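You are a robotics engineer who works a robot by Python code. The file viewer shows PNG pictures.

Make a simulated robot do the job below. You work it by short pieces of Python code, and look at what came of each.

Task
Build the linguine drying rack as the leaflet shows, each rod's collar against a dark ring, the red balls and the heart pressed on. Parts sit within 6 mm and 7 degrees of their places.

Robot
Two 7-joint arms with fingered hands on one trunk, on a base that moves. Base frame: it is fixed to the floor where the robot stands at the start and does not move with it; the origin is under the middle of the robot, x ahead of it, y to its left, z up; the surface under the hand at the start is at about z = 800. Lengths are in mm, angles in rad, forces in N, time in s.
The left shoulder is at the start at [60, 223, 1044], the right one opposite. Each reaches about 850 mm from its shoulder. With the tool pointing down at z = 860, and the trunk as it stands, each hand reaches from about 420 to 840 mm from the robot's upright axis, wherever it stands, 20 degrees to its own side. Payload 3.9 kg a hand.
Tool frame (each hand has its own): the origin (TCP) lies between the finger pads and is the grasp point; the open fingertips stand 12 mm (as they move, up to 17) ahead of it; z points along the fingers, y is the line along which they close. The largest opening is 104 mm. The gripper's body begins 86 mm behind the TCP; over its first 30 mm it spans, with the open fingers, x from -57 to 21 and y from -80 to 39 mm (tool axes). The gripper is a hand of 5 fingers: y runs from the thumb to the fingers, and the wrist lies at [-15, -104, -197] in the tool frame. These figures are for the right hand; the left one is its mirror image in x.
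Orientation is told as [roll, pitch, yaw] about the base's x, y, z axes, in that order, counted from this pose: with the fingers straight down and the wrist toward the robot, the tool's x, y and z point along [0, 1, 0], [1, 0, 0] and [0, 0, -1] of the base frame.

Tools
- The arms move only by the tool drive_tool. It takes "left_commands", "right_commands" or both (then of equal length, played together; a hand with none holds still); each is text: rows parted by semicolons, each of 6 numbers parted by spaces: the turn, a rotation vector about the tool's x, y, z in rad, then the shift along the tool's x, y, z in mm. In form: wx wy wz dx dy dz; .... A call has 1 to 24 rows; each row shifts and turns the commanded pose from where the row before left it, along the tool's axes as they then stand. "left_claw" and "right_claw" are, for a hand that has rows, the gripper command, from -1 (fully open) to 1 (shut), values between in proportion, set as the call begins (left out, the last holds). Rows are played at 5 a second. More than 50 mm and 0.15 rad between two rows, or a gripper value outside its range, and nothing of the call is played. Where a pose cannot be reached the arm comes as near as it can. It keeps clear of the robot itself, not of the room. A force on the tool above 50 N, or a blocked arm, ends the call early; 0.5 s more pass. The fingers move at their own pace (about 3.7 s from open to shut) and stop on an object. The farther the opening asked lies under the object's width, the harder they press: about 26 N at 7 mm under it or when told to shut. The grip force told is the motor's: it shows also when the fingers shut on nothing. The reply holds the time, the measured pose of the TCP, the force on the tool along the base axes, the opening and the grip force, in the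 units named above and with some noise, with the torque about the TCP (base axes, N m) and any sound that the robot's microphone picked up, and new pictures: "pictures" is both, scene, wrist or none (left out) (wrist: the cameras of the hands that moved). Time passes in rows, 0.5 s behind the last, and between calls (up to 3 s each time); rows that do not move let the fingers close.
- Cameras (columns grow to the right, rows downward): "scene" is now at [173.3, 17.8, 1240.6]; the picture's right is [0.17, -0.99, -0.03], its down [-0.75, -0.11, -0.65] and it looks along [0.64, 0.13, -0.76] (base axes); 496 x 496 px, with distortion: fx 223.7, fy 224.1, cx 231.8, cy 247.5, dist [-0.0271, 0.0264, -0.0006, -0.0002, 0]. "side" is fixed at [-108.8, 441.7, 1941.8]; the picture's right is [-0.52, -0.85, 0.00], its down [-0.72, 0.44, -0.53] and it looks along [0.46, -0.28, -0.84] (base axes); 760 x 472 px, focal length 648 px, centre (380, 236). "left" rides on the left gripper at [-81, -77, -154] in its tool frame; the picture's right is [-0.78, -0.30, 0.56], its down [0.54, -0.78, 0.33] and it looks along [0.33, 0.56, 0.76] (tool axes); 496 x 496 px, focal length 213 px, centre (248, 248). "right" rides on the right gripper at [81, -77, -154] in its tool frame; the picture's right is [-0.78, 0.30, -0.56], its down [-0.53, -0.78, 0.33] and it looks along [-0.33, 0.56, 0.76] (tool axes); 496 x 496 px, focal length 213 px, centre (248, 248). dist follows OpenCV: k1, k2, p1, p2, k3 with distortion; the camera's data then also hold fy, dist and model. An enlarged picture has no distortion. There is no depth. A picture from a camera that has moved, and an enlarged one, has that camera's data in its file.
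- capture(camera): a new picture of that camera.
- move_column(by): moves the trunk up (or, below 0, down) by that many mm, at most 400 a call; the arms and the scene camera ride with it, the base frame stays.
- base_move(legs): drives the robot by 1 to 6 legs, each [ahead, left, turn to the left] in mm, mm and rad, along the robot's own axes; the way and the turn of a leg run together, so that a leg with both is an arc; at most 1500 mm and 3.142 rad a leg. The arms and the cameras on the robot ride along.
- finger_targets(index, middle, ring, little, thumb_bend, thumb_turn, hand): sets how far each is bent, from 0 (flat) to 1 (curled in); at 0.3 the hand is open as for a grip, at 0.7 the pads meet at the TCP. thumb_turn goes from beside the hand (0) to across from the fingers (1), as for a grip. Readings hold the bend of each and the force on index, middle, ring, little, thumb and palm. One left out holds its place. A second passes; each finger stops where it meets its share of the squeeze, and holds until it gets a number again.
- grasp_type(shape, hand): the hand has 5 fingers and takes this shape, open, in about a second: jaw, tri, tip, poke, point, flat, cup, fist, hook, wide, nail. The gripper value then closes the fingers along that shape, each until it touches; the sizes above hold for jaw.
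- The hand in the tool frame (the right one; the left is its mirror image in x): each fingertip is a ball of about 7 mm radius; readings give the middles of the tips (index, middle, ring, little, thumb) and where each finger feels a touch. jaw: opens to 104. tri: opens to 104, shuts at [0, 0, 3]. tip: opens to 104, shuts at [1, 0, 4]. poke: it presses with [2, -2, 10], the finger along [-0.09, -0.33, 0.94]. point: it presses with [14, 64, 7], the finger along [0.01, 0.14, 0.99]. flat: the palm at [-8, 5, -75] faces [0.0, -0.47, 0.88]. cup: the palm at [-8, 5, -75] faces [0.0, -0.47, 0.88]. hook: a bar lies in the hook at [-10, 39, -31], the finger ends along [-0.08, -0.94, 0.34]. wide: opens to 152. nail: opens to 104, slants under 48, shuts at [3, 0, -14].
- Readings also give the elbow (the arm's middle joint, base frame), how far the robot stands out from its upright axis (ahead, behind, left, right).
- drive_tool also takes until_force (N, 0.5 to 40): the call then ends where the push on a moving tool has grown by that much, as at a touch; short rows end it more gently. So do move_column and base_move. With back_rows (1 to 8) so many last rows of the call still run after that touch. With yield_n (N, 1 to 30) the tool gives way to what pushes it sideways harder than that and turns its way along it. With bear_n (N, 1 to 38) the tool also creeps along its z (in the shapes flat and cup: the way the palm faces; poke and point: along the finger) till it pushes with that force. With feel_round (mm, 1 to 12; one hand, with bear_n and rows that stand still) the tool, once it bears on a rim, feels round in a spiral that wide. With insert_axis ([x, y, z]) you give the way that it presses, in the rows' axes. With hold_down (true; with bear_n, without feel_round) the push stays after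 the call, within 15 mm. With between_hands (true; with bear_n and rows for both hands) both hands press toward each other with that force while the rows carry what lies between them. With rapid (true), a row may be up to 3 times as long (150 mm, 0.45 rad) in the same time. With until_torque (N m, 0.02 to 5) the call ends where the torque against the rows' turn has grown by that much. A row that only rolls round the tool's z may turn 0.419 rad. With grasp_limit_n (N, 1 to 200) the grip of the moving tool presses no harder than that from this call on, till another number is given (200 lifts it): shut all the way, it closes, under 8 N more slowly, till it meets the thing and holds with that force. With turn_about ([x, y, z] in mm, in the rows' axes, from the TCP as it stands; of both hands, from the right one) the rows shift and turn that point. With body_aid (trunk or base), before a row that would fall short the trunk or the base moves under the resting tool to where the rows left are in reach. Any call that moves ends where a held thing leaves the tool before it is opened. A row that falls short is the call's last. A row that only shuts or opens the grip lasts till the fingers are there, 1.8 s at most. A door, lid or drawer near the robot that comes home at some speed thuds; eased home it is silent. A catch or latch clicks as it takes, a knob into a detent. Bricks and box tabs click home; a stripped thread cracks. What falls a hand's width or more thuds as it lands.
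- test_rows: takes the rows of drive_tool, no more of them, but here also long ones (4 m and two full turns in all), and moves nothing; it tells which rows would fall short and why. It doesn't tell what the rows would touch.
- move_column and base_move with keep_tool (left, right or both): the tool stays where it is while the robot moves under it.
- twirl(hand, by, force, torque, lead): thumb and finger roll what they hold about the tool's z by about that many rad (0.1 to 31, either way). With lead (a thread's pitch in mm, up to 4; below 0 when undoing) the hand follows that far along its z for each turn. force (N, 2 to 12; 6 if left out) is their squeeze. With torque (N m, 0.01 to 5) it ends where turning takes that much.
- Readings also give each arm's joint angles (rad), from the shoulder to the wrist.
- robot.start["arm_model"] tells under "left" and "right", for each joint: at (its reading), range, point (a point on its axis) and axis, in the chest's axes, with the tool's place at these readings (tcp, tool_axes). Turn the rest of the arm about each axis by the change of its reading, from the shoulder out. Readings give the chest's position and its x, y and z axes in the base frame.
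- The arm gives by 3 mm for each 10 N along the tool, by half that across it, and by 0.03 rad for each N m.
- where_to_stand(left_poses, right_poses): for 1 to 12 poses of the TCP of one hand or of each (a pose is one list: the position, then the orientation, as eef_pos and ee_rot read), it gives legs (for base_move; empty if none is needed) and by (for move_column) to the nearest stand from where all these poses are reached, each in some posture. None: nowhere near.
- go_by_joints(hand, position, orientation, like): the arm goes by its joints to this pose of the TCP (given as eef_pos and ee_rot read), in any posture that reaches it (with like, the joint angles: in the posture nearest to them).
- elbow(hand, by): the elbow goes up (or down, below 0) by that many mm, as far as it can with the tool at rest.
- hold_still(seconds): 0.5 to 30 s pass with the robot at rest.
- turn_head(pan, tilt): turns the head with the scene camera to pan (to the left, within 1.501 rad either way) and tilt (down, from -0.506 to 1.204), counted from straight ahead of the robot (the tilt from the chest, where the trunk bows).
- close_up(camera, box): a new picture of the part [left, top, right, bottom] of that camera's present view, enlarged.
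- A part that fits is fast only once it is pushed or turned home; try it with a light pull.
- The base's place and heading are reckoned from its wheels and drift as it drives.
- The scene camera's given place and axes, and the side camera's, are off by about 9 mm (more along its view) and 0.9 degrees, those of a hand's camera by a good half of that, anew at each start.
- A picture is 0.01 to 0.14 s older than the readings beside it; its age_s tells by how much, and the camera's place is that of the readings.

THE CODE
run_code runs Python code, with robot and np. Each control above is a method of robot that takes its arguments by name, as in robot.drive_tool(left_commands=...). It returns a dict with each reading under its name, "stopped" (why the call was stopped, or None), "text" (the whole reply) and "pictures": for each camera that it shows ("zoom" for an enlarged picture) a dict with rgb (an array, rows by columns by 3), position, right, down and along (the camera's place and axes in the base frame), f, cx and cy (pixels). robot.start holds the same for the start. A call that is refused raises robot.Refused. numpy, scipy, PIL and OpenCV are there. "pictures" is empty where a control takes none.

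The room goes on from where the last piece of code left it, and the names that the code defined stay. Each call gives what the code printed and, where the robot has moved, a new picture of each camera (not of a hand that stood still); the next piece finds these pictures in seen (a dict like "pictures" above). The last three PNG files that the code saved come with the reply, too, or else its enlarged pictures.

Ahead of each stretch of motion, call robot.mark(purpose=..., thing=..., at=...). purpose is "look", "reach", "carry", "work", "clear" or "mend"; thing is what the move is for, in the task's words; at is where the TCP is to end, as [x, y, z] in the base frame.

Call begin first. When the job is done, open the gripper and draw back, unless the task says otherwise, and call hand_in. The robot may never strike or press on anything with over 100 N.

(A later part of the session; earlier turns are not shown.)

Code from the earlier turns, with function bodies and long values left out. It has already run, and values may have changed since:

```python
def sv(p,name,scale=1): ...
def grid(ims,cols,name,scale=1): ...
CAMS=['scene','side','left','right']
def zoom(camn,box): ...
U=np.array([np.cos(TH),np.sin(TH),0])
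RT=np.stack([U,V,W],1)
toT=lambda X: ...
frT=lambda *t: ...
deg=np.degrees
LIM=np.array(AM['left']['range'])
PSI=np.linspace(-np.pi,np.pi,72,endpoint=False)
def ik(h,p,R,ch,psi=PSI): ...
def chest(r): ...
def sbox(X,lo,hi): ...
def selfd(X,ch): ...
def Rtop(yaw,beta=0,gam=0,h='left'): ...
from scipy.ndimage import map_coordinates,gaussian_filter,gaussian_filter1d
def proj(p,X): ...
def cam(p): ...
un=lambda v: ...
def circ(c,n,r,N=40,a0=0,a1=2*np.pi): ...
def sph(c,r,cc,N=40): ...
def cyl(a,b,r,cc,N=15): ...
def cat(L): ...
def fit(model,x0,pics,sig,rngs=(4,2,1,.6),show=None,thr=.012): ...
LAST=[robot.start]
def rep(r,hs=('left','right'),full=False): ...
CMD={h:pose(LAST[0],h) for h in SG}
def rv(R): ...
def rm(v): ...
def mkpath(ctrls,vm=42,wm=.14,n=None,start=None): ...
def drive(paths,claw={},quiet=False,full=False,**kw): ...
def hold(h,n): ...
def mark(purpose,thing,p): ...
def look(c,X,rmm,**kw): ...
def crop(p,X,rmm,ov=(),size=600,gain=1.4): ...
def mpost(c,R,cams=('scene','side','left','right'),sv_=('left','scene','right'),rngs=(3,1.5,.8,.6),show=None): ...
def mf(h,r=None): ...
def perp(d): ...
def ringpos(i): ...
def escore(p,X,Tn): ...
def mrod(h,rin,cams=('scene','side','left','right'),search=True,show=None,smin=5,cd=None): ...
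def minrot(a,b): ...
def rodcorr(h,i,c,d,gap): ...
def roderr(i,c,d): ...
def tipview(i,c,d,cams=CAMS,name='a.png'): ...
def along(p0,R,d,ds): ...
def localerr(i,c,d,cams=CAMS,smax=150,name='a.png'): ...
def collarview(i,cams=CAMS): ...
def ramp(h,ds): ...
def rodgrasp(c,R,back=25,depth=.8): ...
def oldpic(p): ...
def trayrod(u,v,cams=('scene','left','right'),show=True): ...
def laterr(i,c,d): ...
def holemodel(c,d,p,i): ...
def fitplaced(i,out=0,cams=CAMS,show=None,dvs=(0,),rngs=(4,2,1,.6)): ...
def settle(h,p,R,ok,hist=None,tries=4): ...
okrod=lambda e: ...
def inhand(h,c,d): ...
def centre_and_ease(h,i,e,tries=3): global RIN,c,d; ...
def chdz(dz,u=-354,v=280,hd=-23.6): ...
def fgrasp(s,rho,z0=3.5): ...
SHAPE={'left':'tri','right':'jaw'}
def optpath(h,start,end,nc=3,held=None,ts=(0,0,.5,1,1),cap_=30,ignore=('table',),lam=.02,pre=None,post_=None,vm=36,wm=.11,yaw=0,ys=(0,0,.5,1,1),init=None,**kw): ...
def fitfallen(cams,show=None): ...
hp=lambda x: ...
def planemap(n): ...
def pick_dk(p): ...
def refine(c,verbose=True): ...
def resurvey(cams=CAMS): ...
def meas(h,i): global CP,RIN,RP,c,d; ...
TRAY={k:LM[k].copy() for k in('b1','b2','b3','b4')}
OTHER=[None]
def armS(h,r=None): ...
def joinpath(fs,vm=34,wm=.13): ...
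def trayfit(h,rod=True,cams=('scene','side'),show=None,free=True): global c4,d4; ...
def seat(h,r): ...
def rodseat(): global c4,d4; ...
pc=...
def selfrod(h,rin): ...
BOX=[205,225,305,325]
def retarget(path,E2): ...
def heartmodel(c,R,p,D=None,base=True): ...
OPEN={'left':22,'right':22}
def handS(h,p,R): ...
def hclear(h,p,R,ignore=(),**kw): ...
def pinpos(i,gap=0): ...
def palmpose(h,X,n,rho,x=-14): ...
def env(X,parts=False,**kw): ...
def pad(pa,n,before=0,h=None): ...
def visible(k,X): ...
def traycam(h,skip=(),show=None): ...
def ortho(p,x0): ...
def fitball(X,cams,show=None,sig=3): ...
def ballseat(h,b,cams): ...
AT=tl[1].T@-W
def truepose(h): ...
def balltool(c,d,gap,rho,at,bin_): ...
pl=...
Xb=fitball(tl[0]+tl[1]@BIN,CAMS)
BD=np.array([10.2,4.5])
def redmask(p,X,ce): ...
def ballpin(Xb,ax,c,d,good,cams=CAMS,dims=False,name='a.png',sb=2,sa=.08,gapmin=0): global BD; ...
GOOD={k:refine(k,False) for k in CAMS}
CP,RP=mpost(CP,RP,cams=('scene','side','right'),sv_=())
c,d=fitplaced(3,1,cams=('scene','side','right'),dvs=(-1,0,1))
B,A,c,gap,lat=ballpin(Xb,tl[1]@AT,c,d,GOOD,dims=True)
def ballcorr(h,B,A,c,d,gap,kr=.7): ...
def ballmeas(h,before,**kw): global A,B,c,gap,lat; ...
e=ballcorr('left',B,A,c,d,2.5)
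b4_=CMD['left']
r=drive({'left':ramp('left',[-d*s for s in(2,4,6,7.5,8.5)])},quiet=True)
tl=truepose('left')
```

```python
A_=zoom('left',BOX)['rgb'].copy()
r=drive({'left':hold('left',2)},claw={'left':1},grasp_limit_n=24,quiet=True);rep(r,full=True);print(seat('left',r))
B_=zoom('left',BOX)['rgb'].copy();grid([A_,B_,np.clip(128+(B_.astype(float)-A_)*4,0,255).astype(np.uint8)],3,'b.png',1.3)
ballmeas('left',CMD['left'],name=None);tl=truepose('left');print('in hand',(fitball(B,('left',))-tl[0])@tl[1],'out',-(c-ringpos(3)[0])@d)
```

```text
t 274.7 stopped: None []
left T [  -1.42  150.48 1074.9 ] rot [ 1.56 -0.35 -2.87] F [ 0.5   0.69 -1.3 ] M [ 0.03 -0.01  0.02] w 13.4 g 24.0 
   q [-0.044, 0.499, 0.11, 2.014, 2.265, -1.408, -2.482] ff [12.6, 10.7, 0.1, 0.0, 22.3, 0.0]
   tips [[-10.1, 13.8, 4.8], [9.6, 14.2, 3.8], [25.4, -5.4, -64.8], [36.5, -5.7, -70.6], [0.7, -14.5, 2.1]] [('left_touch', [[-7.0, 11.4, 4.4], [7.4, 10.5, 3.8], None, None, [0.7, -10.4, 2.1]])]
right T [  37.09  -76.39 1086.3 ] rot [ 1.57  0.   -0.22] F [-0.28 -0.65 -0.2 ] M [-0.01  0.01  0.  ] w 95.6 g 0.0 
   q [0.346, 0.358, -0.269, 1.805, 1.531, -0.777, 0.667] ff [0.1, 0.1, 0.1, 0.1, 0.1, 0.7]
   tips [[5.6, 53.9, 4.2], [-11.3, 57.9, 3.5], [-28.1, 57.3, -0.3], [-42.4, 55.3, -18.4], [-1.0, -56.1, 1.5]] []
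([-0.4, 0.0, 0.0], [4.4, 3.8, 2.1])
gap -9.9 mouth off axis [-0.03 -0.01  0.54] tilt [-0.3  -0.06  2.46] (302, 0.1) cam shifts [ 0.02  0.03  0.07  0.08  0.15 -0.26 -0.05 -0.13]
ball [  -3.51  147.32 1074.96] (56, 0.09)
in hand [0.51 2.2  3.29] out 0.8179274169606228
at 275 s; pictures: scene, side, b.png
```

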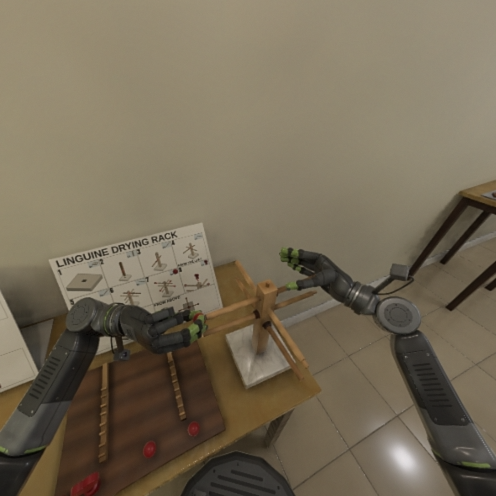

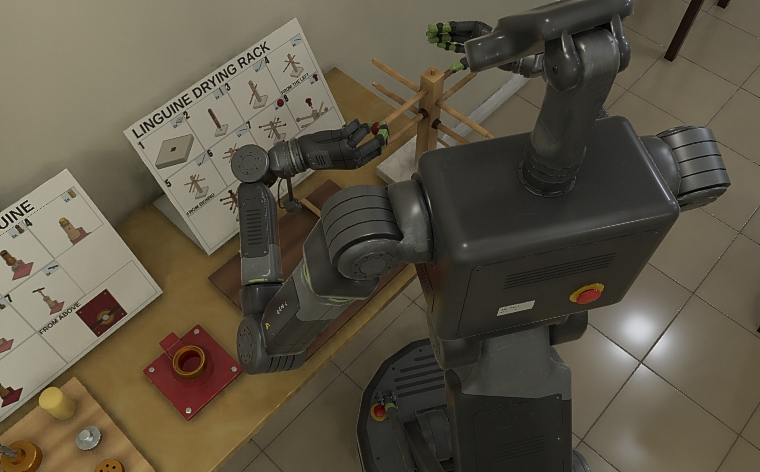

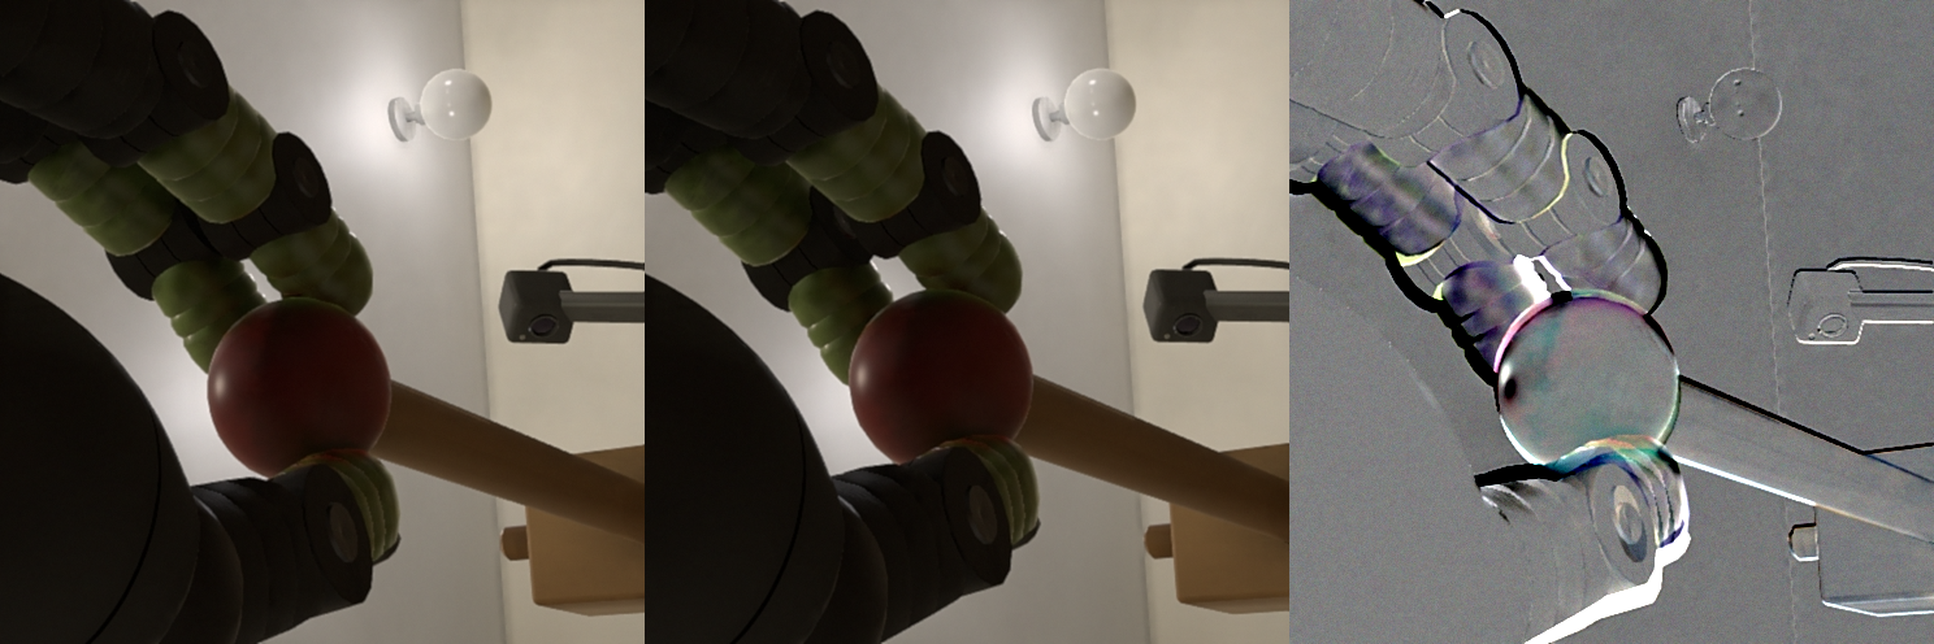

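```python
def pressinfo(h,i,before):
    global c
    ballmeas(h,before);t=truepose(h);print('in hand',(fitball(B,(h,))-t[0])@t[1],'out %.1f'%(-(c-ringpos(i)[0])@d),seat(h,LAST[0]))
b4_=CMD['left'];r=drive({'left':ramp('left',[-d*s for s in np.arange(1.2,7.3,1.2)])},until_force=8,quiet=True);rep(r)
B=B+d*2.5;c=c-d*2;pressinfo('left',3,b4_)
```

```text
t 276.5 stopped: None ['heard: snap']
left T [  -2.6   144.59 1073.7 ] rot [ 1.56 -0.35 -2.88] F [-0.78  4.77 -2.4 ] M [ 0.04  0.03 -0.04] w 13.4 g 23.7 
   q [-0.031, 0.501, 0.089, 2.012, 2.258, -1.393, -2.485] ff [13.5, 10.7, 0.0, 0.0, 23.0, 0.0]
right T [  36.33  -78.05 1086.6 ] rot [ 1.57  0.   -0.22] F [-0.03 -5.48 -0.7 ] M [-0.07 -0.04  0.21] w 95.6 g 0.0 
   q [0.347, 0.358, -0.265, 1.796, 1.539, -0.782, 0.653] ff [0.0, 0.0, 0.1, 0.0, 0.0, 5.7]
gap -13.2 mouth off axis [-0.9  -0.03  0.85] tilt [ 1.01 -0.01  1.  ] (265, 0.09) cam shifts [-0.02 -0.11  0.1   0.08 -0.37  0.38 -0.01 -0.01]
ball [  -5.08  140.28 1075.59] (56, 0.08)
in hand [0.7  2.2  2.85] out 2.8 ([-0.9, -0.9, 0.8], [3.9, 2.9, 2.7])
at 276 s; pictures: scene, left, side, a.png
```

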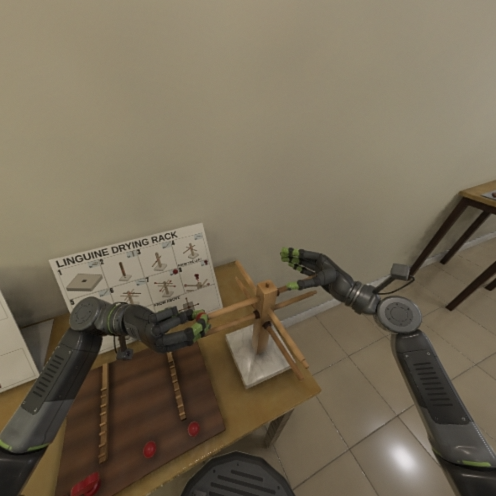

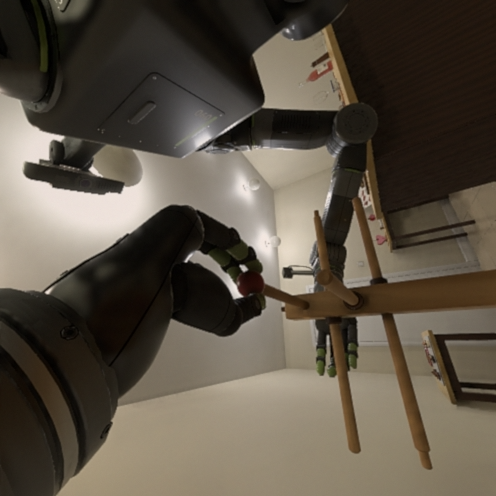

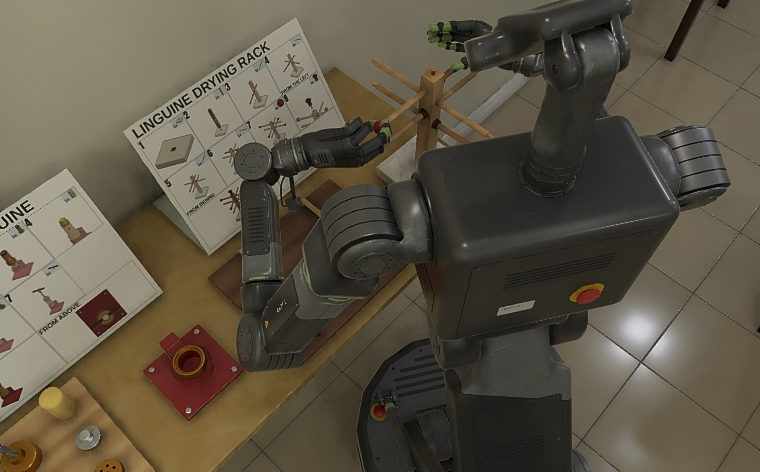

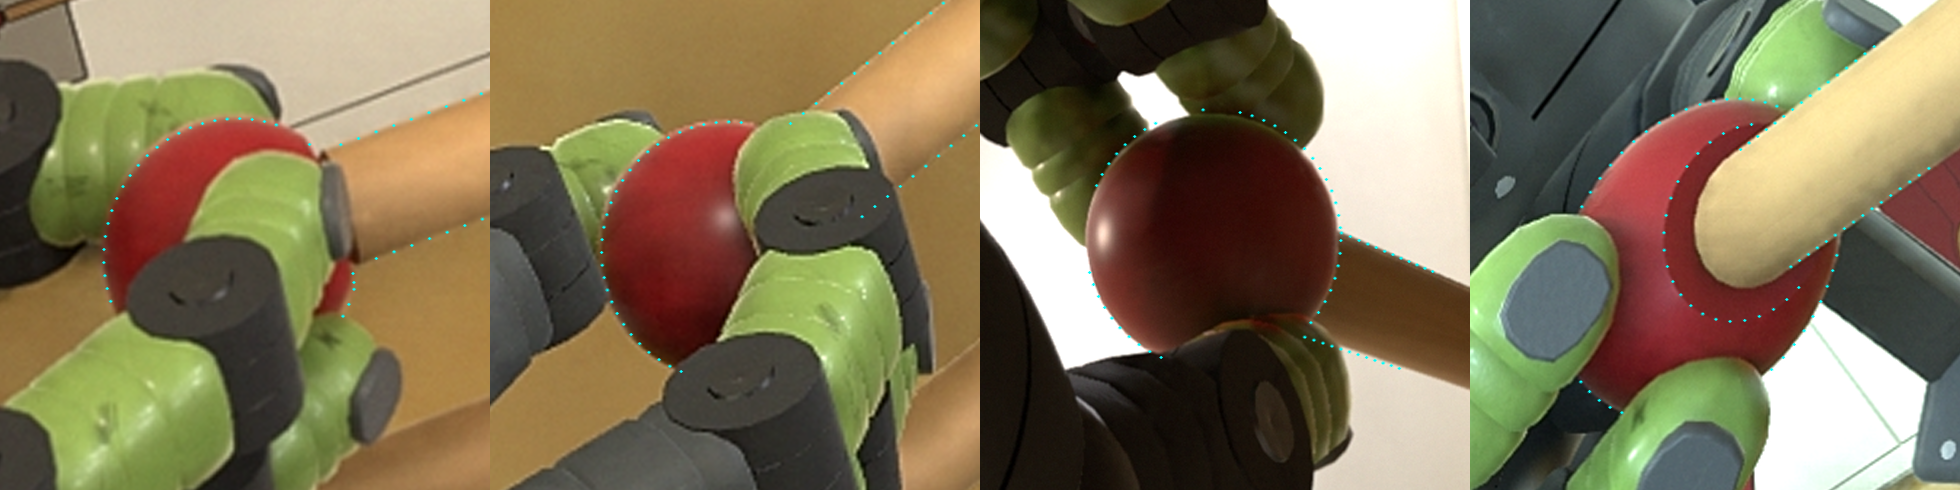

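```python
def ballnom(i): rc,rd=ringpos(i);return rc+rd*(154+BD[0]),rd
Bn,rd=ballnom(3);print(toT(B),toT(Bn));mv=Bn-B+rd*1.0
b4_=CMD['left']
r=drive({'left':ramp('left',[rd*(mv@rd)*t+(mv-rd*(mv@rd))*s for t,s in((.25,0),(.55,.3),(.8,.7),(1,1),(1,1),(1,1))]),'right':ramp('right',[-rd*s for s in(1,4,9,14,14,14)])},quiet=True);rep(r);print(mf('left'),seat('left',r))
resurvey();B=fitball(B+mv,('scene','side','right'));CP,RP=mpost(CP,RP,cams=('scene','side','right'),sv_=());print((B-ballnom(3)[0])@RT)
collarview(3)
```

```text
[  -3.76  143.61 1073.65] [  -1.25  147.74 1068.25]
t 278.2 stopped: None []
left T [  -0.25  147.16 1068.3 ] rot [ 1.56 -0.35 -2.88] F [ 0.26 -0.59 -0.7 ] M [-0.03  0.02 -0.07] w 12.9 g 24.3 
   q [-0.037, 0.499, 0.093, 1.991, 2.264, -1.412, -2.505] ff [15.2, 13.9, 0.0, 0.0, 23.5, 0.0]
right T [  38.06  -90.84 1087.7 ] rot [ 1.57  0.   -0.23] F [ 0.52  0.79 -0.9 ] M [ 0.02  0.   -0.01] w 95.6 g 0.0 
   q [0.358, 0.367, -0.25, 1.772, 1.564, -0.792, 0.635] ff [0.0, 0.0, 0.0, 0.0, 0.0, 0.0]
[-0.63 -0.15  0.03] ([-1.0, -0.2, -0.6], [4.4, 3.6, 2.2])
ball [  -0.1   146.03 1067.15] (151, 0.17)
post [-0.25 -0.38 -0.09] [-0.04  0.06  0.4 ] (553, 0.24)
[ 0.95 -1.59 -0.86]
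at 278 s; pictures: scene, right, left, side, a.png
```

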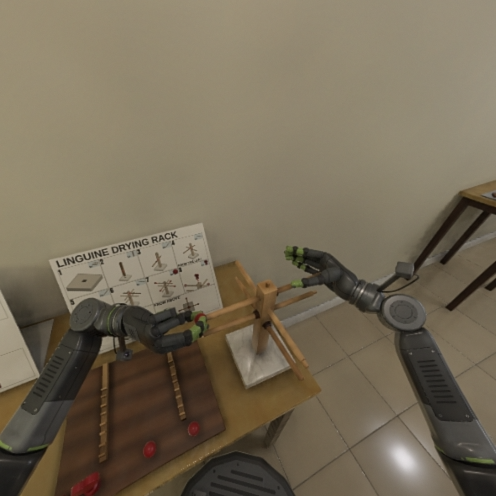

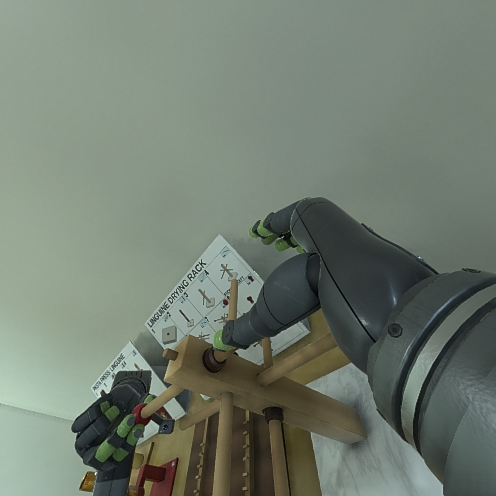

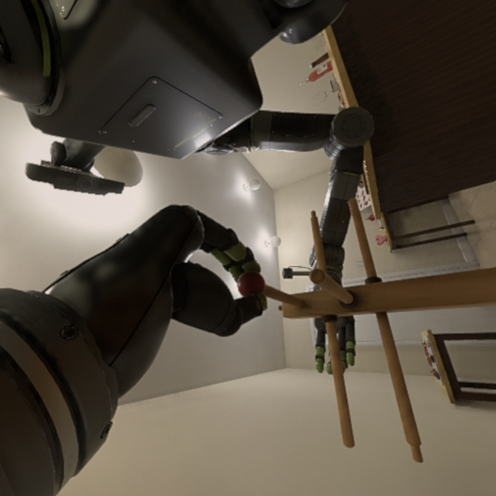

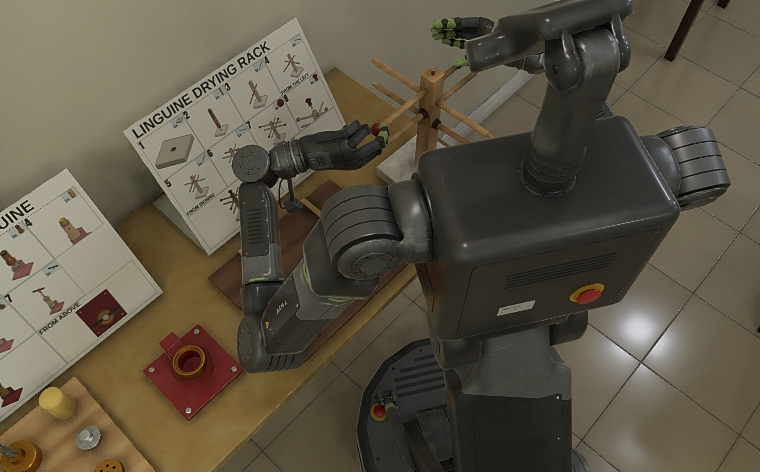

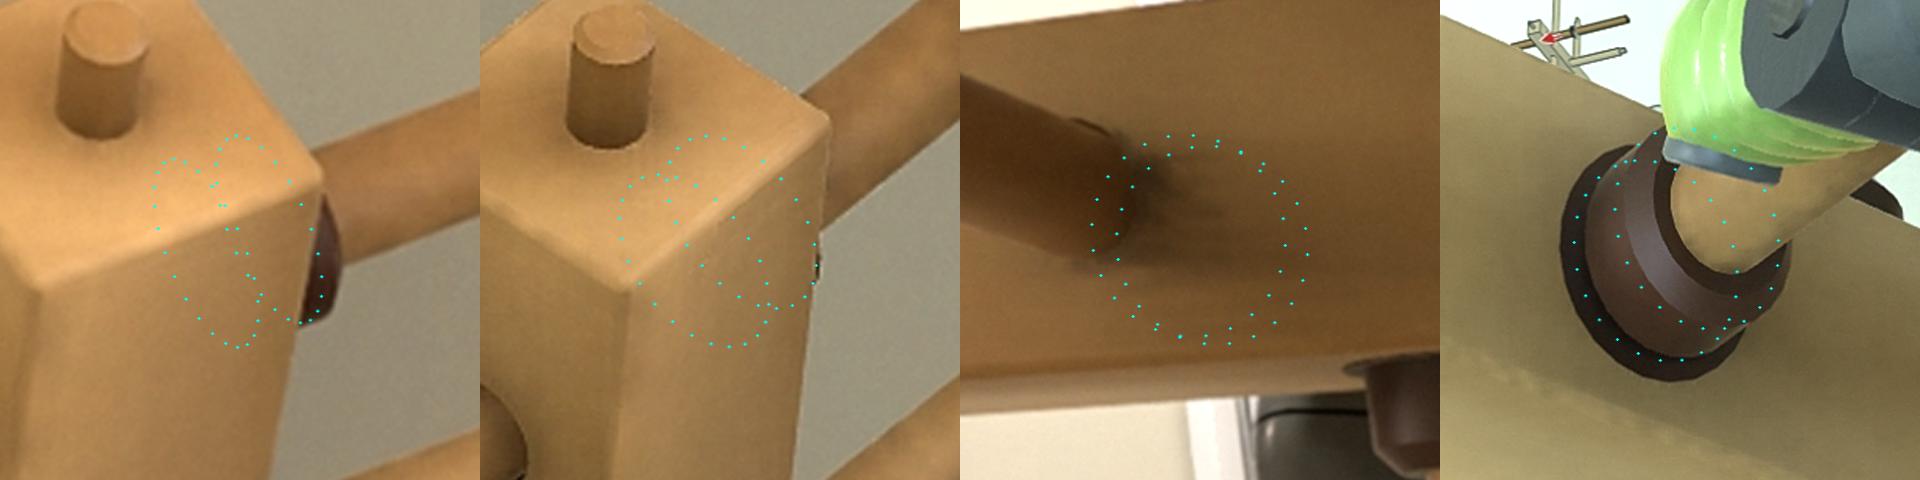

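```python
r=drive({'left':ramp('left',[rd*s-U*.5 for s in(1.2,2.2,3,3,3)])},quiet=True);rep(r,['left']);print(mf('left'),seat('left',r))
for k in CAMS: refine(k)
B=fitball(B+rd*2,('scene','side','right'));CP,RP=mpost(CP,RP,cams=('scene','side','right'),sv_=());print((B-ballnom(3)[0])@RT)
collarview(3)
```

```text
t 279.6 stopped: None []
left T [  -0.56  149.84 1068.5 ] rot [ 1.56 -0.35 -2.88] F [-0.25 -1.69  0.2 ] M [-0.04  0.   -0.06] w 11.8 g 24.0 
   q [-0.045, 0.501, 0.101, 1.995, 2.267, -1.415, -2.505] ff [16.1, 15.7, 0.0, 0.0, 22.6, 0.2]
[-0.02 -1.43  0.67] ([-1.9, -0.6, -1.0], [3.5, 3.8, 1.8])
scene [('L', 81), ('M', 3)] dk [ 0.08  0.46 -0.16] [ 0.54 -1.61 -0.88] res 0.05
side [('L', 74), ('M', 1)] dk [-0.23 -0.42 -0.06] [-0.31  0.2  -0.11] res 0.05
left no features
right [('L', 53), ('M', 2)] dk [-0.23  1.9   1.14] [-0.5   0.11 -0.28] res 0.05
ball [  -0.91  147.98 1067.19] (143, 0.24)
post [ 0.03  0.01 -0.13] [ 0.02 -0.    0.54] (552, 0.12)
[ 0.47  0.22 -0.94]
at 280 s; pictures: scene, side, a.png
```

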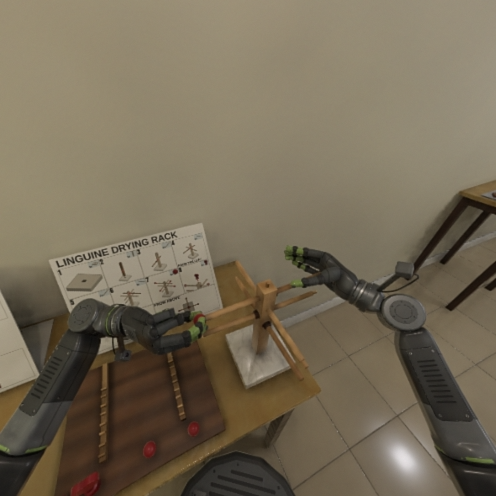

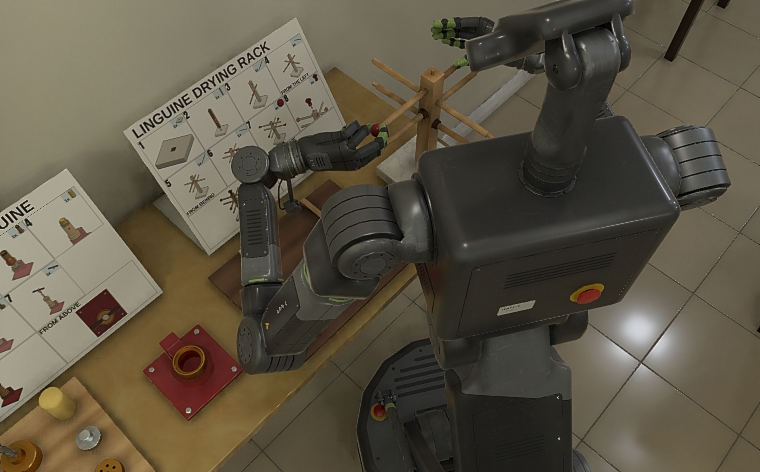

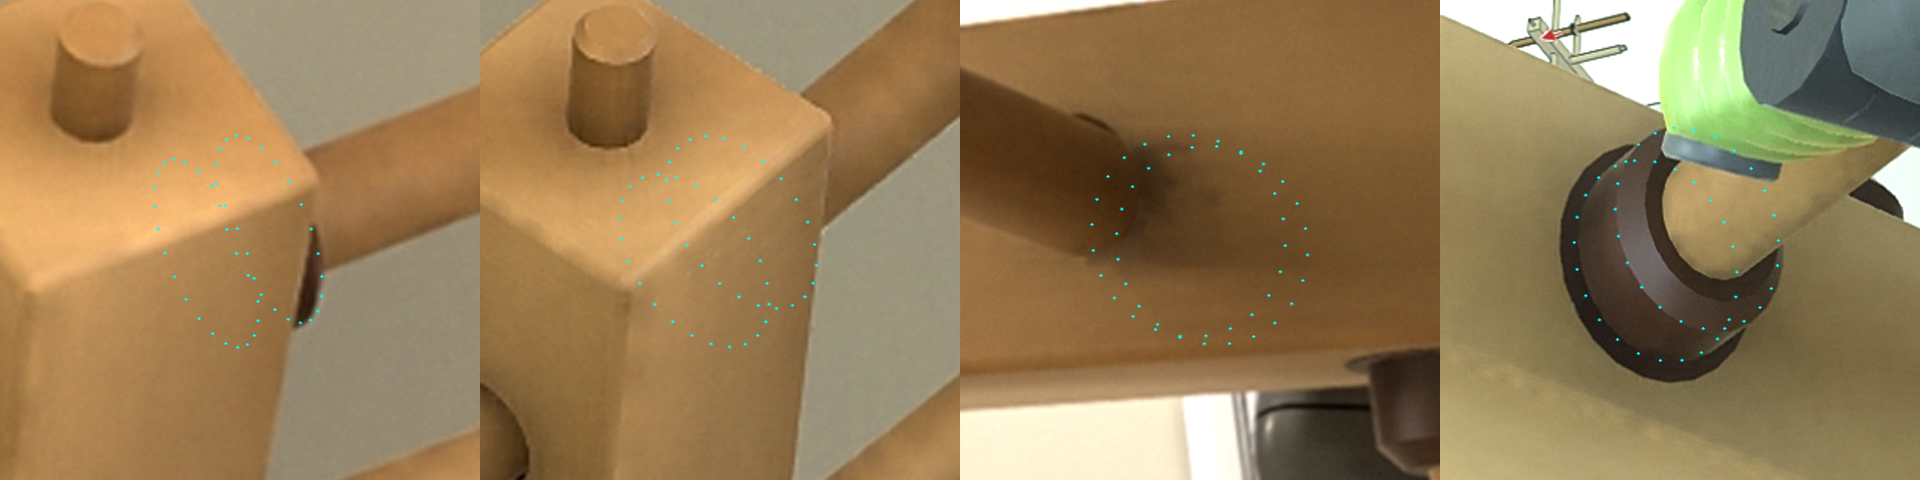

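```python
def armdetail(h,p,R,ch=None,rng=(-30,100),step=2,fl=(0,),**kw):
    ch=ch or chest(LAST[0]);o=ik(h,p,R,ch)
    if o is None: print('out of reach');return
    Q,E,Wr,S_=o;t=np.linspace(0,1,15)[:,None]
    for i in range(0,72,step):
        if not rng[0]<=deg(PSI[i])<=rng[1]: continue
        Xf=E[i]+(Wr-E[i])*t;Xu=S_+(E[i]-S_)*t[5:];D={k:min(v[:15].min()-45,v[15:].min()-55) for k,v in env(np.r_[Xf,Xu],parts=True,**kw).items()};k=min(D,key=D.get)
        for f in fl:
            jm=np.minimum(Q[f,i]-LIM[:,0],LIM[:,1]-Q[f,i]).min()
            if jm>0: print('  psi %.0f'%deg(PSI[i]),Q[f,i],'jm %.2f'%jm,k,'%.0f'%D[k],'self %.0f'%(selfd(Xf,ch).min()-45),toT(E[i]).round())
SHAPE['right']='tri';OPEN.update(left=34,right=34);OTHER[0]=None;BT=np.array([0,0,3.])
for b,ys in(('b1',(60,75,90,105)),('b2',(45,60,75,90,105))):
    for yaw in ys:
        R=Rtop(yaw,0,0,'right');p=TRAY[b]-R@BT;print(b,yaw,hclear('right',p,R,ignore=(b,'table'),balls=[3]));armdetail('right',p,R,balls=[3])
p=look('scene',frT(-85,235,815),60);sv(crop(p,frT(-85,235,815),55,[np.array([frT(u_,v_,z_) for u_ in(-80,-60) for v_ in(234,247) for z_ in(808,827)])],gain=1.6),'a.png')
```

```text
.69  1.32 -0.94 -0.64] jm 0.51 rod3 -38 self 162 [-247. -138. 1055.]
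  psi 80 [ 1.1   0.09 -1.82  1.69  1.41 -0.81 -0.61] jm 0.49 rod3 -40 self 162 [-227. -143. 1088.]
  psi 90 [ 1.22  0.05 -1.95  1.69  1.5  -0.67 -0.58] jm 0.45 rod3 -26 self 162 [-207. -142. 1121.]
  psi 100 [ 1.33 -0.   -2.07  1.69  1.61 -0.54 -0.58] jm 0.40 rod3 -11 self 162 [-189. -134. 1154.]
b1 105 (np.float64(9.493184150291459), 'rail')
  psi -10 [ 0.14 -0.32 -0.69  1.58  0.52 -1.92 -1.49] jm 0.08 rod2 11 self -43 [-352.   90.  942.]
  psi 0 [ 0.22 -0.24 -0.8   1.58  0.67 -1.85 -1.38] jm 0.16 rod2 11 self -18 [-345.   54.  939.]
  psi 10 [ 0.32 -0.16 -0.91  1.58  0.81 -1.76 -1.28] jm 0.24 rod2 11 self 12 [-334.   19.  941.]
  psi 20 [ 0.41 -0.09 -1.02  1.58  0.94 -1.66 -1.2 ] jm 0.31 rod2 11 self 47 [-322.  -14.  949.]
  psi 30 [ 0.52 -0.03 -1.14  1.58  1.06 -1.55 -1.13] jm 0.37 rod1 6 self 80 [-306.  -44.  963.]
  psi 40 [ 0.63  0.01 -1.27  1.58  1.18 -1.44 -1.07] jm 0.41 rod1 -5 self 110 [-289.  -71.  981.]
  psi 50 [ 0.75  0.04 -1.4   1.58  1.28 -1.31 -1.03] jm 0.44 rod3 -14 self 135 [-271.  -93. 1004.]
  psi 60 [ 0.87  0.05 -1.53  1.58  1.39 -1.19 -1.  ] jm 0.45 rod3 -32 self 156 [-252. -110. 1030.]
  psi 70 [ 0.99  0.05 -1.67  1.58  1.5  -1.06 -0.98] jm 0.45 rod3 -49 self 173 [-233. -121. 1059.]
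  psi 80 [ 1.1   0.03 -1.8   1.58  1.62 -0.93 -0.98] jm 0.43 rod3 -35 self 180 [-215. -127. 1090.]
  psi 90 [ 1.22 -0.01 -1.93  1.58  1.75 -0.81 -1.  ] jm 0.39 rod3 -21 self 180 [-197. -126. 1122.]
  psi 100 [ 1.33 -0.06 -2.05  1.58  1.91 -0.68 -1.05] jm 0.34 rod3 -8 self 180 [-181. -119. 1154.]
b2 45 (np.float64(41.88959908039264), 'heart')
  psi -30 [-0.28 -0.37 -0.92  1.77 -0.1  -1.32 -0.61] jm 0.03 ball4 130 self -82 [-450.  174.  952.]
  psi -20 [-0.16 -0.29 -1.    1.77 -0.03 -1.33 -0.46] jm 0.11 ball4 130 self -68 [-437.  139.  937.]
  psi -10 [-0.05 -0.23 -1.09  1.77  0.04 -1.32 -0.32] jm 0.17 ball4 130 self -56 [-419.  104.  928.]
  psi 0 [ 0.07 -0.17 -1.18  1.77  0.11 -1.31 -0.18] jm 0.23 ball4 130 self -47 [-398.   70.  925.]
  psi 10 [ 0.19 -0.13 -1.28  1.77  0.18 -1.29 -0.03] jm 0.27 ball4 130 self -26 [-374.   38.  928.]
  psi 20 [ 0.32 -0.1  -1.38  1.77  0.24 -1.27  0.11] jm 0.30 rod1 111 self 8 [-348.    9.  936.]
  psi 30 [ 0.45 -0.08 -1.49  1.77  0.3  -1.23  0.25] jm 0.32 rod1 88 self 37 [-320.  -16.  951.]
  psi 40 [ 0.58 -0.08 -1.59  1.77  0.35 -1.18  0.39] jm 0.33 rod1 65 self 37 [-291.  -36.  970.]
  psi 50 [ 0.71 -0.09 -1.7   1.77  0.4  -1.13  0.53] jm 0.32 rod1 45 self 37 [-263.  -51.  994.]
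  psi 60 [ 0.84 -0.11 -1.8   1.77  0.44 -1.08  0.68] jm 0.29 rod3 23 self 37 [-236.  -60. 1022.]
  psi 70 [ 0.96 -0.14 -1.9   1.77  0.47 -1.01  0.82] jm 0.26 rod3 3 self 37 [-210.  -64. 1053.]
  psi 80 [ 1.09 -0.19 -2.    1.77  0.49 -0.95  0.97] jm 0.21 rod3 -2 self 37 [-188.  -61. 1086.]
  psi 90 [ 1.2  -0.25 -2.09  1.77  0.5  -0.88  1.13] jm 0.15 rod3 13 self 37 [-168.  -52. 1120.]
  psi 100 [ 1.32 -0.32 -2.18  1.77  0.5  -0.81  1.29] jm 0.08 rod3 36 self 37 [-153.  -38. 1154.]
b2 60 (np.float64(33.25317428103633), 'heart')
  psi -20 [-0.13 -0.33 -0.93  1.72  0.13 -1.43 -0.76] jm 0.07 ball4 104 self -64 [-419.  141.  940.]
  psi -10 [-0.02 -0.26 -1.02  1.72  0.22 -1.4  -0.62] jm 0.14 ball4 104 self -52 [-404.  106.  931.]
  psi 0 [ 0.1  -0.2  -1.11  1.72  0.3  -1.37 -0.48] jm 0.20 ball4 104 self -43 [-385.   72.  928.]
  psi 10 [ 0.22 -0.15 -1.21  1.72  0.38 -1.32 -0.35] jm 0.25 ball4 104 self -19 [-364.   39.  931.]
  psi 20 [ 0.34 -0.11 -1.31  1.72  0.45 -1.27 -0.22] jm 0.29 rod1 96 self 15 [-340.    9.  939.]
  psi 30 [ 0.46 -0.09 -1.42  1.72  0.52 -1.2  -0.09] jm 0.32 rod1 75 self 49 [-314.  -17.  953.]
  psi 40 [ 0.59 -0.07 -1.53  1.72  0.58 -1.13  0.03] jm 0.33 rod1 53 self 64 [-288.  -39.  973.]
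  psi 50 [ 0.72 -0.08 -1.64  1.72  0.63 -1.05  0.16] jm 0.33 rod1 37 self 64 [-262.  -55.  996.]
  psi 60 [ 0.84 -0.09 -1.75  1.72  0.67 -0.97  0.29] jm 0.31 rod3 14 self 64 [-236.  -67. 1024.]
  psi 70 [ 0.97 -0.12 -1.86  1.72  0.69 -0.89  0.42] jm 0.28 rod3 -5 self 64 [-212.  -72. 1054.]
  psi 80 [ 1.09 -0.16 -1.96  1.72  0.71 -0.8   0.56] jm 0.24 rod3 -8 self 64 [-190.  -71. 1087.]
  psi 90 [ 1.21 -0.22 -2.06  1.72  0.71 -0.71  0.72] jm 0.19 rod3 7 self 64 [-171.  -63. 1120.]
  psi 100 [ 1.32 -0.28 -2.15  1.72  0.68 -0.62  0.89] jm 0.12 rod3 31 self 64 [-156.  -50. 1154.]
b2 75 (np.float64(29.39077490724199), 'heart')
  psi -20 [-0.07 -0.39 -0.87  1.64  0.24 -1.55 -1.01] jm 0.01 ball4 79 self -63 [-396.  145.  946.]
  psi -10 [ 0.03 -0.31 -0.96  1.64  0.35 -1.51 -0.89] jm 0.09 ball4 79 self -51 [-383.  110.  937.]
  psi 0 [ 0.14 -0.25 -1.05  1.64  0.45 -1.46 -0.76] jm 0.15 ball4 79 self -39 [-367.   76.  934.]
  psi 10 [ 0.25 -0.19 -1.15  1.64  0.55 -1.39 -0.65] jm 0.21 ball4 79 self -15 [-348.   44.  936.]
  psi 20 [ 0.37 -0.15 -1.26  1.64  0.64 -1.32 -0.54] jm 0.25 ball4 79 self 21 [-327.   14.  945.]
  psi 30 [ 0.49 -0.12 -1.37  1.64  0.72 -1.24 -0.43] jm 0.29 rod1 61 self 55 [-304.  -12.  959.]
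  psi 40 [ 0.61 -0.1  -1.48  1.64  0.8  -1.14 -0.33] jm 0.30 rod1 42 self 85 [-280.  -35.  977.]
  psi 50 [ 0.73 -0.09 -1.59  1.64  0.87 -1.05 -0.23] jm 0.31 rod1 27 self 90 [-256.  -52. 1000.]
  psi 60 [ 0.85 -0.1  -1.7   1.64  0.93 -0.94 -0.13] jm 0.30 rod3 4 self 90 [-232.  -64. 1027.]
  psi 70 [ 0.98 -0.13 -1.81  1.64  0.98 -0.84 -0.03] jm 0.28 rod3 -13 self 90 [-210.  -71. 1057.]
  psi 80 [ 1.09 -0.16 -1.92  1.64  1.02 -0.72  0.07] jm 0.24 rod3 -13 self 90 [-189.  -71. 1089.]
  psi 90 [ 1.21 -0.21 -2.02  1.64  1.05 -0.61  0.18] jm 0.19 rod3 5 self 90 [-172.  -65. 1121.]
  psi 100 [ 1.32 -0.27 -2.12  1.64  1.06 -0.49  0.31] jm 0.13 rod3 28 self 90 [-157.  -54. 1154.]
b2 90 (np.float64(29.57237906781627), 'heart')
  psi -10 [ 0.08 -0.37 -0.92  1.54  0.44 -1.63 -1.13] jm 0.03 rod2 57 self -52 [-360.  116.  945.]
  psi 0 [ 0.18 -0.3  -1.01  1.54  0.56 -1.57 -1.02] jm 0.10 rod2 57 self -35 [-346.   83.  943.]
  psi 10 [ 0.29 -0.25 -1.11  1.54  0.68 -1.49 -0.92] jm 0.15 rod2 57 self -4 [-329.   52.  945.]
  psi 20 [ 0.4  -0.2  -1.22  1.54  0.79 -1.41 -0.82] jm 0.20 rod2 57 self 28 [-309.   23.  953.]
  psi 30 [ 0.51 -0.17 -1.33  1.54  0.9  -1.32 -0.74] jm 0.23 rod1 52 self 60 [-289.   -3.  966.]
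  psi 40 [ 0.63 -0.15 -1.44  1.54  0.99 -1.21 -0.66] jm 0.26 rod1 32 self 90 [-267.  -25.  984.]
  psi 50 [ 0.75 -0.14 -1.55  1.54  1.09 -1.11 -0.59] jm 0.26 rod3 17 self 113 [-245.  -42. 1006.]
  psi 60 [ 0.87 -0.14 -1.67  1.54  1.18 -0.99 -0.53] jm 0.26 rod3 -6 self 113 [-224.  -54. 1032.]
  psi 70 [ 0.98 -0.16 -1.78  1.54  1.27 -0.87 -0.48] jm 0.24 rod3 -20 self 113 [-204.  -61. 1060.]
  psi 80 [ 1.1  -0.19 -1.89  1.54  1.36 -0.75 -0.43] jm 0.21 rod3 -14 self 113 [-185.  -62. 1091.]
  psi 90 [ 1.21 -0.23 -2.    1.54  1.45 -0.63 -0.4 ] jm 0.17 rod3 7 self 113 [-169.  -58. 1122.]
  psi 100 [ 1.31 -0.29 -2.1   1.54  1.56 -0.5  -0.38] jm 0.11 rod3 30 self 113 [-155.  -48. 1153.]
b2 105 (np.float64(28.16007429610424), 'heart')
  psi 0 [ 0.24 -0.37 -0.99  1.42  0.63 -1.68 -1.26] jm 0.03 rod2 44 self -21 [-323.   92.  954.]
  psi 10 [ 0.34 -0.32 -1.09  1.42  0.77 -1.61 -1.17] jm 0.09 rod2 44 self 7 [-308.   63.  957.]
  psi 20 [ 0.44 -0.27 -1.2   1.42  0.9  -1.52 -1.09] jm 0.13 rod2 44 self 37 [-290.   36.  964.]
  psi 30 [ 0.55 -0.24 -1.3   1.42  1.02 -1.42 -1.02] jm 0.17 rod2 43 self 65 [-272.   12.  977.]
  psi 40 [ 0.66 -0.21 -1.42  1.42  1.14 -1.32 -0.96] jm 0.19 rod1 29 self 93 [-252.   -9.  993.]
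  psi 50 [ 0.77 -0.2  -1.53  1.42  1.25 -1.21 -0.92] jm 0.20 rod3 10 self 118 [-233.  -25. 1014.]
  psi 60 [ 0.88 -0.2  -1.64  1.42  1.37 -1.1  -0.88] jm 0.20 rod3 -12 self 132 [-214.  -37. 1038.]
  psi 70 [ 0.99 -0.22 -1.76  1.42  1.49 -0.98 -0.86] jm 0.18 rod3 -22 self 132 [-196.  -44. 1065.]
  psi 80 [ 1.1  -0.24 -1.87  1.42  1.61 -0.86 -0.86] jm 0.16 rod3 -10 self 132 [-179.  -46. 1093.]
  psi 90 [ 1.2  -0.28 -1.98  1.42  1.76 -0.75 -0.88] jm 0.12 rod3 13 self 132 [-165.  -42. 1123.]
  psi 100 [ 1.31 -0.33 -2.08  1.42  1.92 -0.63 -0.93] jm 0.07 ball4 23 self 132 [-153.  -33. 1152.]
at 280 s; pictures: a.png
```

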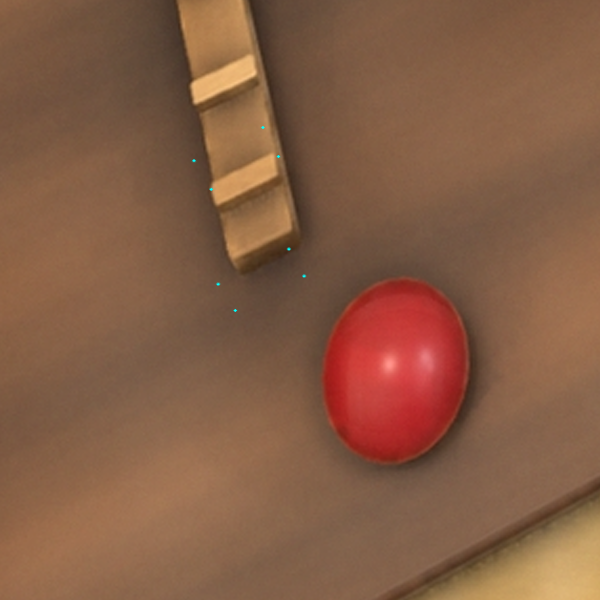

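```python
PF=np.linspace(-np.pi,np.pi,720,endpoint=False)
def armpath(h,path,q0=None,start=None,wl=.0,sub=2):
    q=np.array(q0 if q0 is not None else LAST[0][h+'_joint angles']);ch=chest(LAST[0]);prev=start or CMD[h];out=[]
    for p,R in path:
        for t in np.arange(1,sub+1)/sub:
            o=ik(h,prev[0]+(p-prev[0])*t,prev[1]@rm(rv(prev[1].T@R)*t),ch,PF)
            if o is None: continue
            Q,E,Wr,S_=o;jm=np.minimum(Q-LIM[:,0],LIM[:,1]-Q);cst=((Q-q)**2).sum(2)+wl*(np.maximum(0,.6-jm)**2).sum(2)+5*(np.maximum(0,.1-jm)**2).sum(2);j=np.unravel_index(cst.argmin(),cst.shape);q=Q[j]
        prev=(p,R);out.append((q,E[j[1]],Wr,S_,PF[j[1]],o is not None))
    return out
def sim2(h,path,every=2,q0=None,start=None,wl=.1,ignore=(),**kw):
    ch=chest(LAST[0]);t=np.linspace(0,1,15)[:,None];A_=armpath(h,path,q0,start,wl);lo=(1e9,)
    for i,((p,R),(q,E,Wr,S_,psi,ok)) in enumerate(zip(path,A_)):
        Xf=E+(Wr-E)*t;Xu=S_+(E-S_)*t[5:];D={k:min(v[:15].min()-45,v[15:].min()-55) for k,v in env(np.r_[Xf,Xu],parts=True,**kw).items()};k=min(D,key=D.get);hc=hclear(h,p,R,ignore,**kw);X,r_=handS(h,p,R)
        if i%every==0 or i==len(path)-1 or not ok: print(i,toT(p).round(),q,'psi %.0f jm %.2f'%(deg(psi),np.minimum(q-LIM[:,0],LIM[:,1]-q).min()),'arm %s %.0f self %.0f'%(k,D[k],min(selfd(Xf,ch).min()-45,(selfd(X,ch)-r_).min())),'hand %s %.0f'%hc[::-1],'' if ok else 'OUT')
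    return A_[-1][0]
for wl in(0,.03,.1,.3):
    print(wl,armpath('left',pl,[0.897,1.309,-1.728,2.246,1.593,-1.108,-1.77],pl[0],wl)[-1][0],armpath('left',pc[:15],[0.939,1.089,-1.548,1.895,2.021,-1.374,-1.955],pc[0],wl)[-1][0],armpath('left',pc[15:],[1.613,0.885,-1.358,1.785,1.878,-1.196,-0.41],pc[14],wl)[-1][0])
print('actual [-0.11 .53 .17 2.03 2.3 -1.44 -2.5] [1.61 .885 -1.36 1.785 1.88 -1.2 -.41] [1.74 -.18 -1.67 1.06 1.4 -1.65 1.785]')
_env2=env
def env(X,parts=False,**kw):
    D=_env2(X,parts=True,**kw);T=toT(X);D['rail']=np.min([sbox(T,[u_,v_,800],[120,v_+12,z_]) for v_ in(235,420.5) for u_,z_ in((-76,821),(-67,829))],0)
    return D if parts else np.min(list(D.values()),0)
OPEN['right']=32
for yaw in(-20,-10,60,70,80):
    R=Rtop(yaw,0,0,'right');p=TRAY['b1']-R@BT;print(yaw,hclear('right',p,R,ignore=('b1','table'),balls=[3]));armdetail('right',p,R,rng=(15,75),balls=[3])
```

```text
0 [-0.13  0.85 -0.04  2.01  2.57 -1.22 -2.78] [ 1.58  0.87 -1.31  1.76  1.86 -1.23 -0.43] [ 1.78 -0.18 -1.73  1.06  1.47 -1.61  1.81]
0.03 [-0.13  0.8  -0.    2.01  2.53 -1.25 -2.73] [ 1.58  0.87 -1.31  1.76  1.86 -1.23 -0.43] [ 1.78 -0.18 -1.75  1.06  1.49 -1.6   1.81]
0.1 [-0.13  0.7   0.06  2.01  2.44 -1.31 -2.65] [ 1.59  0.87 -1.33  1.76  1.87 -1.22 -0.43] [ 1.8  -0.18 -1.77  1.06  1.51 -1.58  1.81]
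0.3 [-0.11  0.56  0.15  2.01  2.34 -1.42 -2.53] [ 1.61  0.88 -1.35  1.76  1.88 -1.21 -0.43] [ 1.84 -0.19 -1.83  1.06  1.57 -1.54  1.81]
actual [-0.11 .53 .17 2.03 2.3 -1.44 -2.5] [1.61 .885 -1.36 1.785 1.88 -1.2 -.41] [1.74 -.18 -1.67 1.06 1.4 -1.65 1.785]
-20 (np.float64(6.799582818138802), 'rail')
  psi 20 [ 0.29 -0.04 -1.49  1.87 -0.34 -1.73  1.19] jm 0.28 rod1 133 self -6 [-365.    1.  931.]
  psi 30 [ 0.43 -0.04 -1.59  1.87 -0.21 -1.77  1.33] jm 0.24 rod1 109 self -6 [-333.  -22.  945.]
  psi 40 [ 0.56 -0.05 -1.7   1.87 -0.09 -1.79  1.48] jm 0.22 rod1 84 self -6 [-300.  -40.  965.]
  psi 50 [ 0.7  -0.07 -1.8   1.87  0.04 -1.8   1.63] jm 0.21 rod1 61 self -6 [-268.  -52.  990.]
  psi 60 [ 0.83 -0.11 -1.9   1.87  0.17 -1.78  1.78] jm 0.23 rod3 37 self -6 [-238.  -58. 1018.]
  psi 70 [ 0.96 -0.16 -1.99  1.87  0.3  -1.75  1.92] jm 0.24 rod3 13 self -6 [-211.  -58. 1050.]
-10 (np.float64(2.546155331445629), 'rail')
  psi 20 [ 0.29  0.   -1.45  1.92 -0.28 -1.62  1.03] jm 0.38 rod1 130 self -5 [-375.  -12.  929.]
  psi 30 [ 0.42  0.01 -1.56  1.92 -0.18 -1.66  1.17] jm 0.35 rod1 108 self 2 [-343.  -36.  944.]
  psi 40 [ 0.56  0.01 -1.67  1.92 -0.07 -1.68  1.32] jm 0.33 rod1 85 self 2 [-310.  -55.  964.]
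  psi 50 [ 0.7  -0.02 -1.78  1.92  0.04 -1.68  1.47] jm 0.33 rod1 64 self 2 [-278.  -69.  989.]
  psi 60 [ 0.83 -0.05 -1.88  1.92  0.14 -1.67  1.61] jm 0.34 rod3 41 self 2 [-247.  -76. 1017.]
  psi 70 [ 0.96 -0.1  -1.98  1.92  0.25 -1.64  1.76] jm 0.30 rod3 19 self 2 [-218.  -77. 1049.]
60 (np.float64(-1.7794805888370107), 'rail')
  psi 20 [ 0.29  0.07 -1.1   1.88  0.57 -1.34 -0.42] jm 0.48 rod1 52 self 32 [-383.  -37.  931.]
  psi 30 [ 0.41  0.13 -1.22  1.88  0.63 -1.25 -0.3 ] jm 0.53 rod1 41 self 61 [-362.  -71.  945.]
  psi 40 [ 0.54  0.17 -1.35  1.88  0.69 -1.17 -0.18] jm 0.57 rod1 32 self 86 [-339. -100.  965.]
  psi 50 [ 0.68  0.19 -1.49  1.88  0.73 -1.07 -0.05] jm 0.59 rod3 23 self 108 [-315. -123.  990.]
  psi 60 [ 0.82  0.19 -1.62  1.88  0.76 -0.97  0.07] jm 0.59 rod3 9 self 113 [-289. -141. 1018.]
  psi 70 [ 0.95  0.17 -1.76  1.88  0.77 -0.87  0.21] jm 0.57 rod3 -4 self 113 [-264. -152. 1050.]
70 (np.float64(-0.3997178147143181), 'rail')
  psi 20 [ 0.31  0.05 -1.07  1.82  0.69 -1.39 -0.62] jm 0.45 rod1 40 self 38 [-372.  -34.  933.]
  psi 30 [ 0.43  0.1  -1.19  1.82  0.76 -1.3  -0.51] jm 0.51 rod1 30 self 68 [-353.  -67.  948.]
  psi 40 [ 0.56  0.14 -1.32  1.82  0.83 -1.2  -0.4 ] jm 0.55 rod1 20 self 94 [-332.  -97.  967.]
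  psi 50 [ 0.69  0.17 -1.45  1.82  0.89 -1.09 -0.3 ] jm 0.57 rod3 11 self 116 [-309. -121.  992.]
  psi 60 [ 0.82  0.18 -1.59  1.82  0.93 -0.97 -0.2 ] jm 0.58 rod3 -3 self 131 [-285. -139. 1020.]
  psi 70 [ 0.96  0.16 -1.73  1.82  0.97 -0.86 -0.09] jm 0.57 rod3 -15 self 131 [-261. -150. 1052.]
80 (np.float64(2.4727690356773646), 'rail')
  psi 20 [ 0.34  0.01 -1.05  1.76  0.78 -1.46 -0.8 ] jm 0.41 rod1 32 self 42 [-359.  -30.  937.]
  psi 30 [ 0.45  0.07 -1.17  1.76  0.87 -1.36 -0.7 ] jm 0.47 rod1 20 self 74 [-341.  -63.  951.]
  psi 40 [ 0.58  0.11 -1.3   1.76  0.96 -1.25 -0.61] jm 0.52 rod1 10 self 101 [-321.  -91.  970.]
  psi 50 [ 0.7   0.14 -1.43  1.76  1.03 -1.13 -0.53] jm 0.54 rod3 2 self 124 [-300. -115.  994.]
  psi 60 [ 0.83  0.15 -1.57  1.76  1.1  -1.01 -0.45] jm 0.55 rod3 -12 self 143 [-278. -133. 1022.]
  psi 70 [ 0.96  0.14 -1.7   1.76  1.16 -0.88 -0.38] jm 0.54 rod3 -26 self 147 [-255. -145. 1053.]
at 280 s; pictures: none, as the robot has not moved
```

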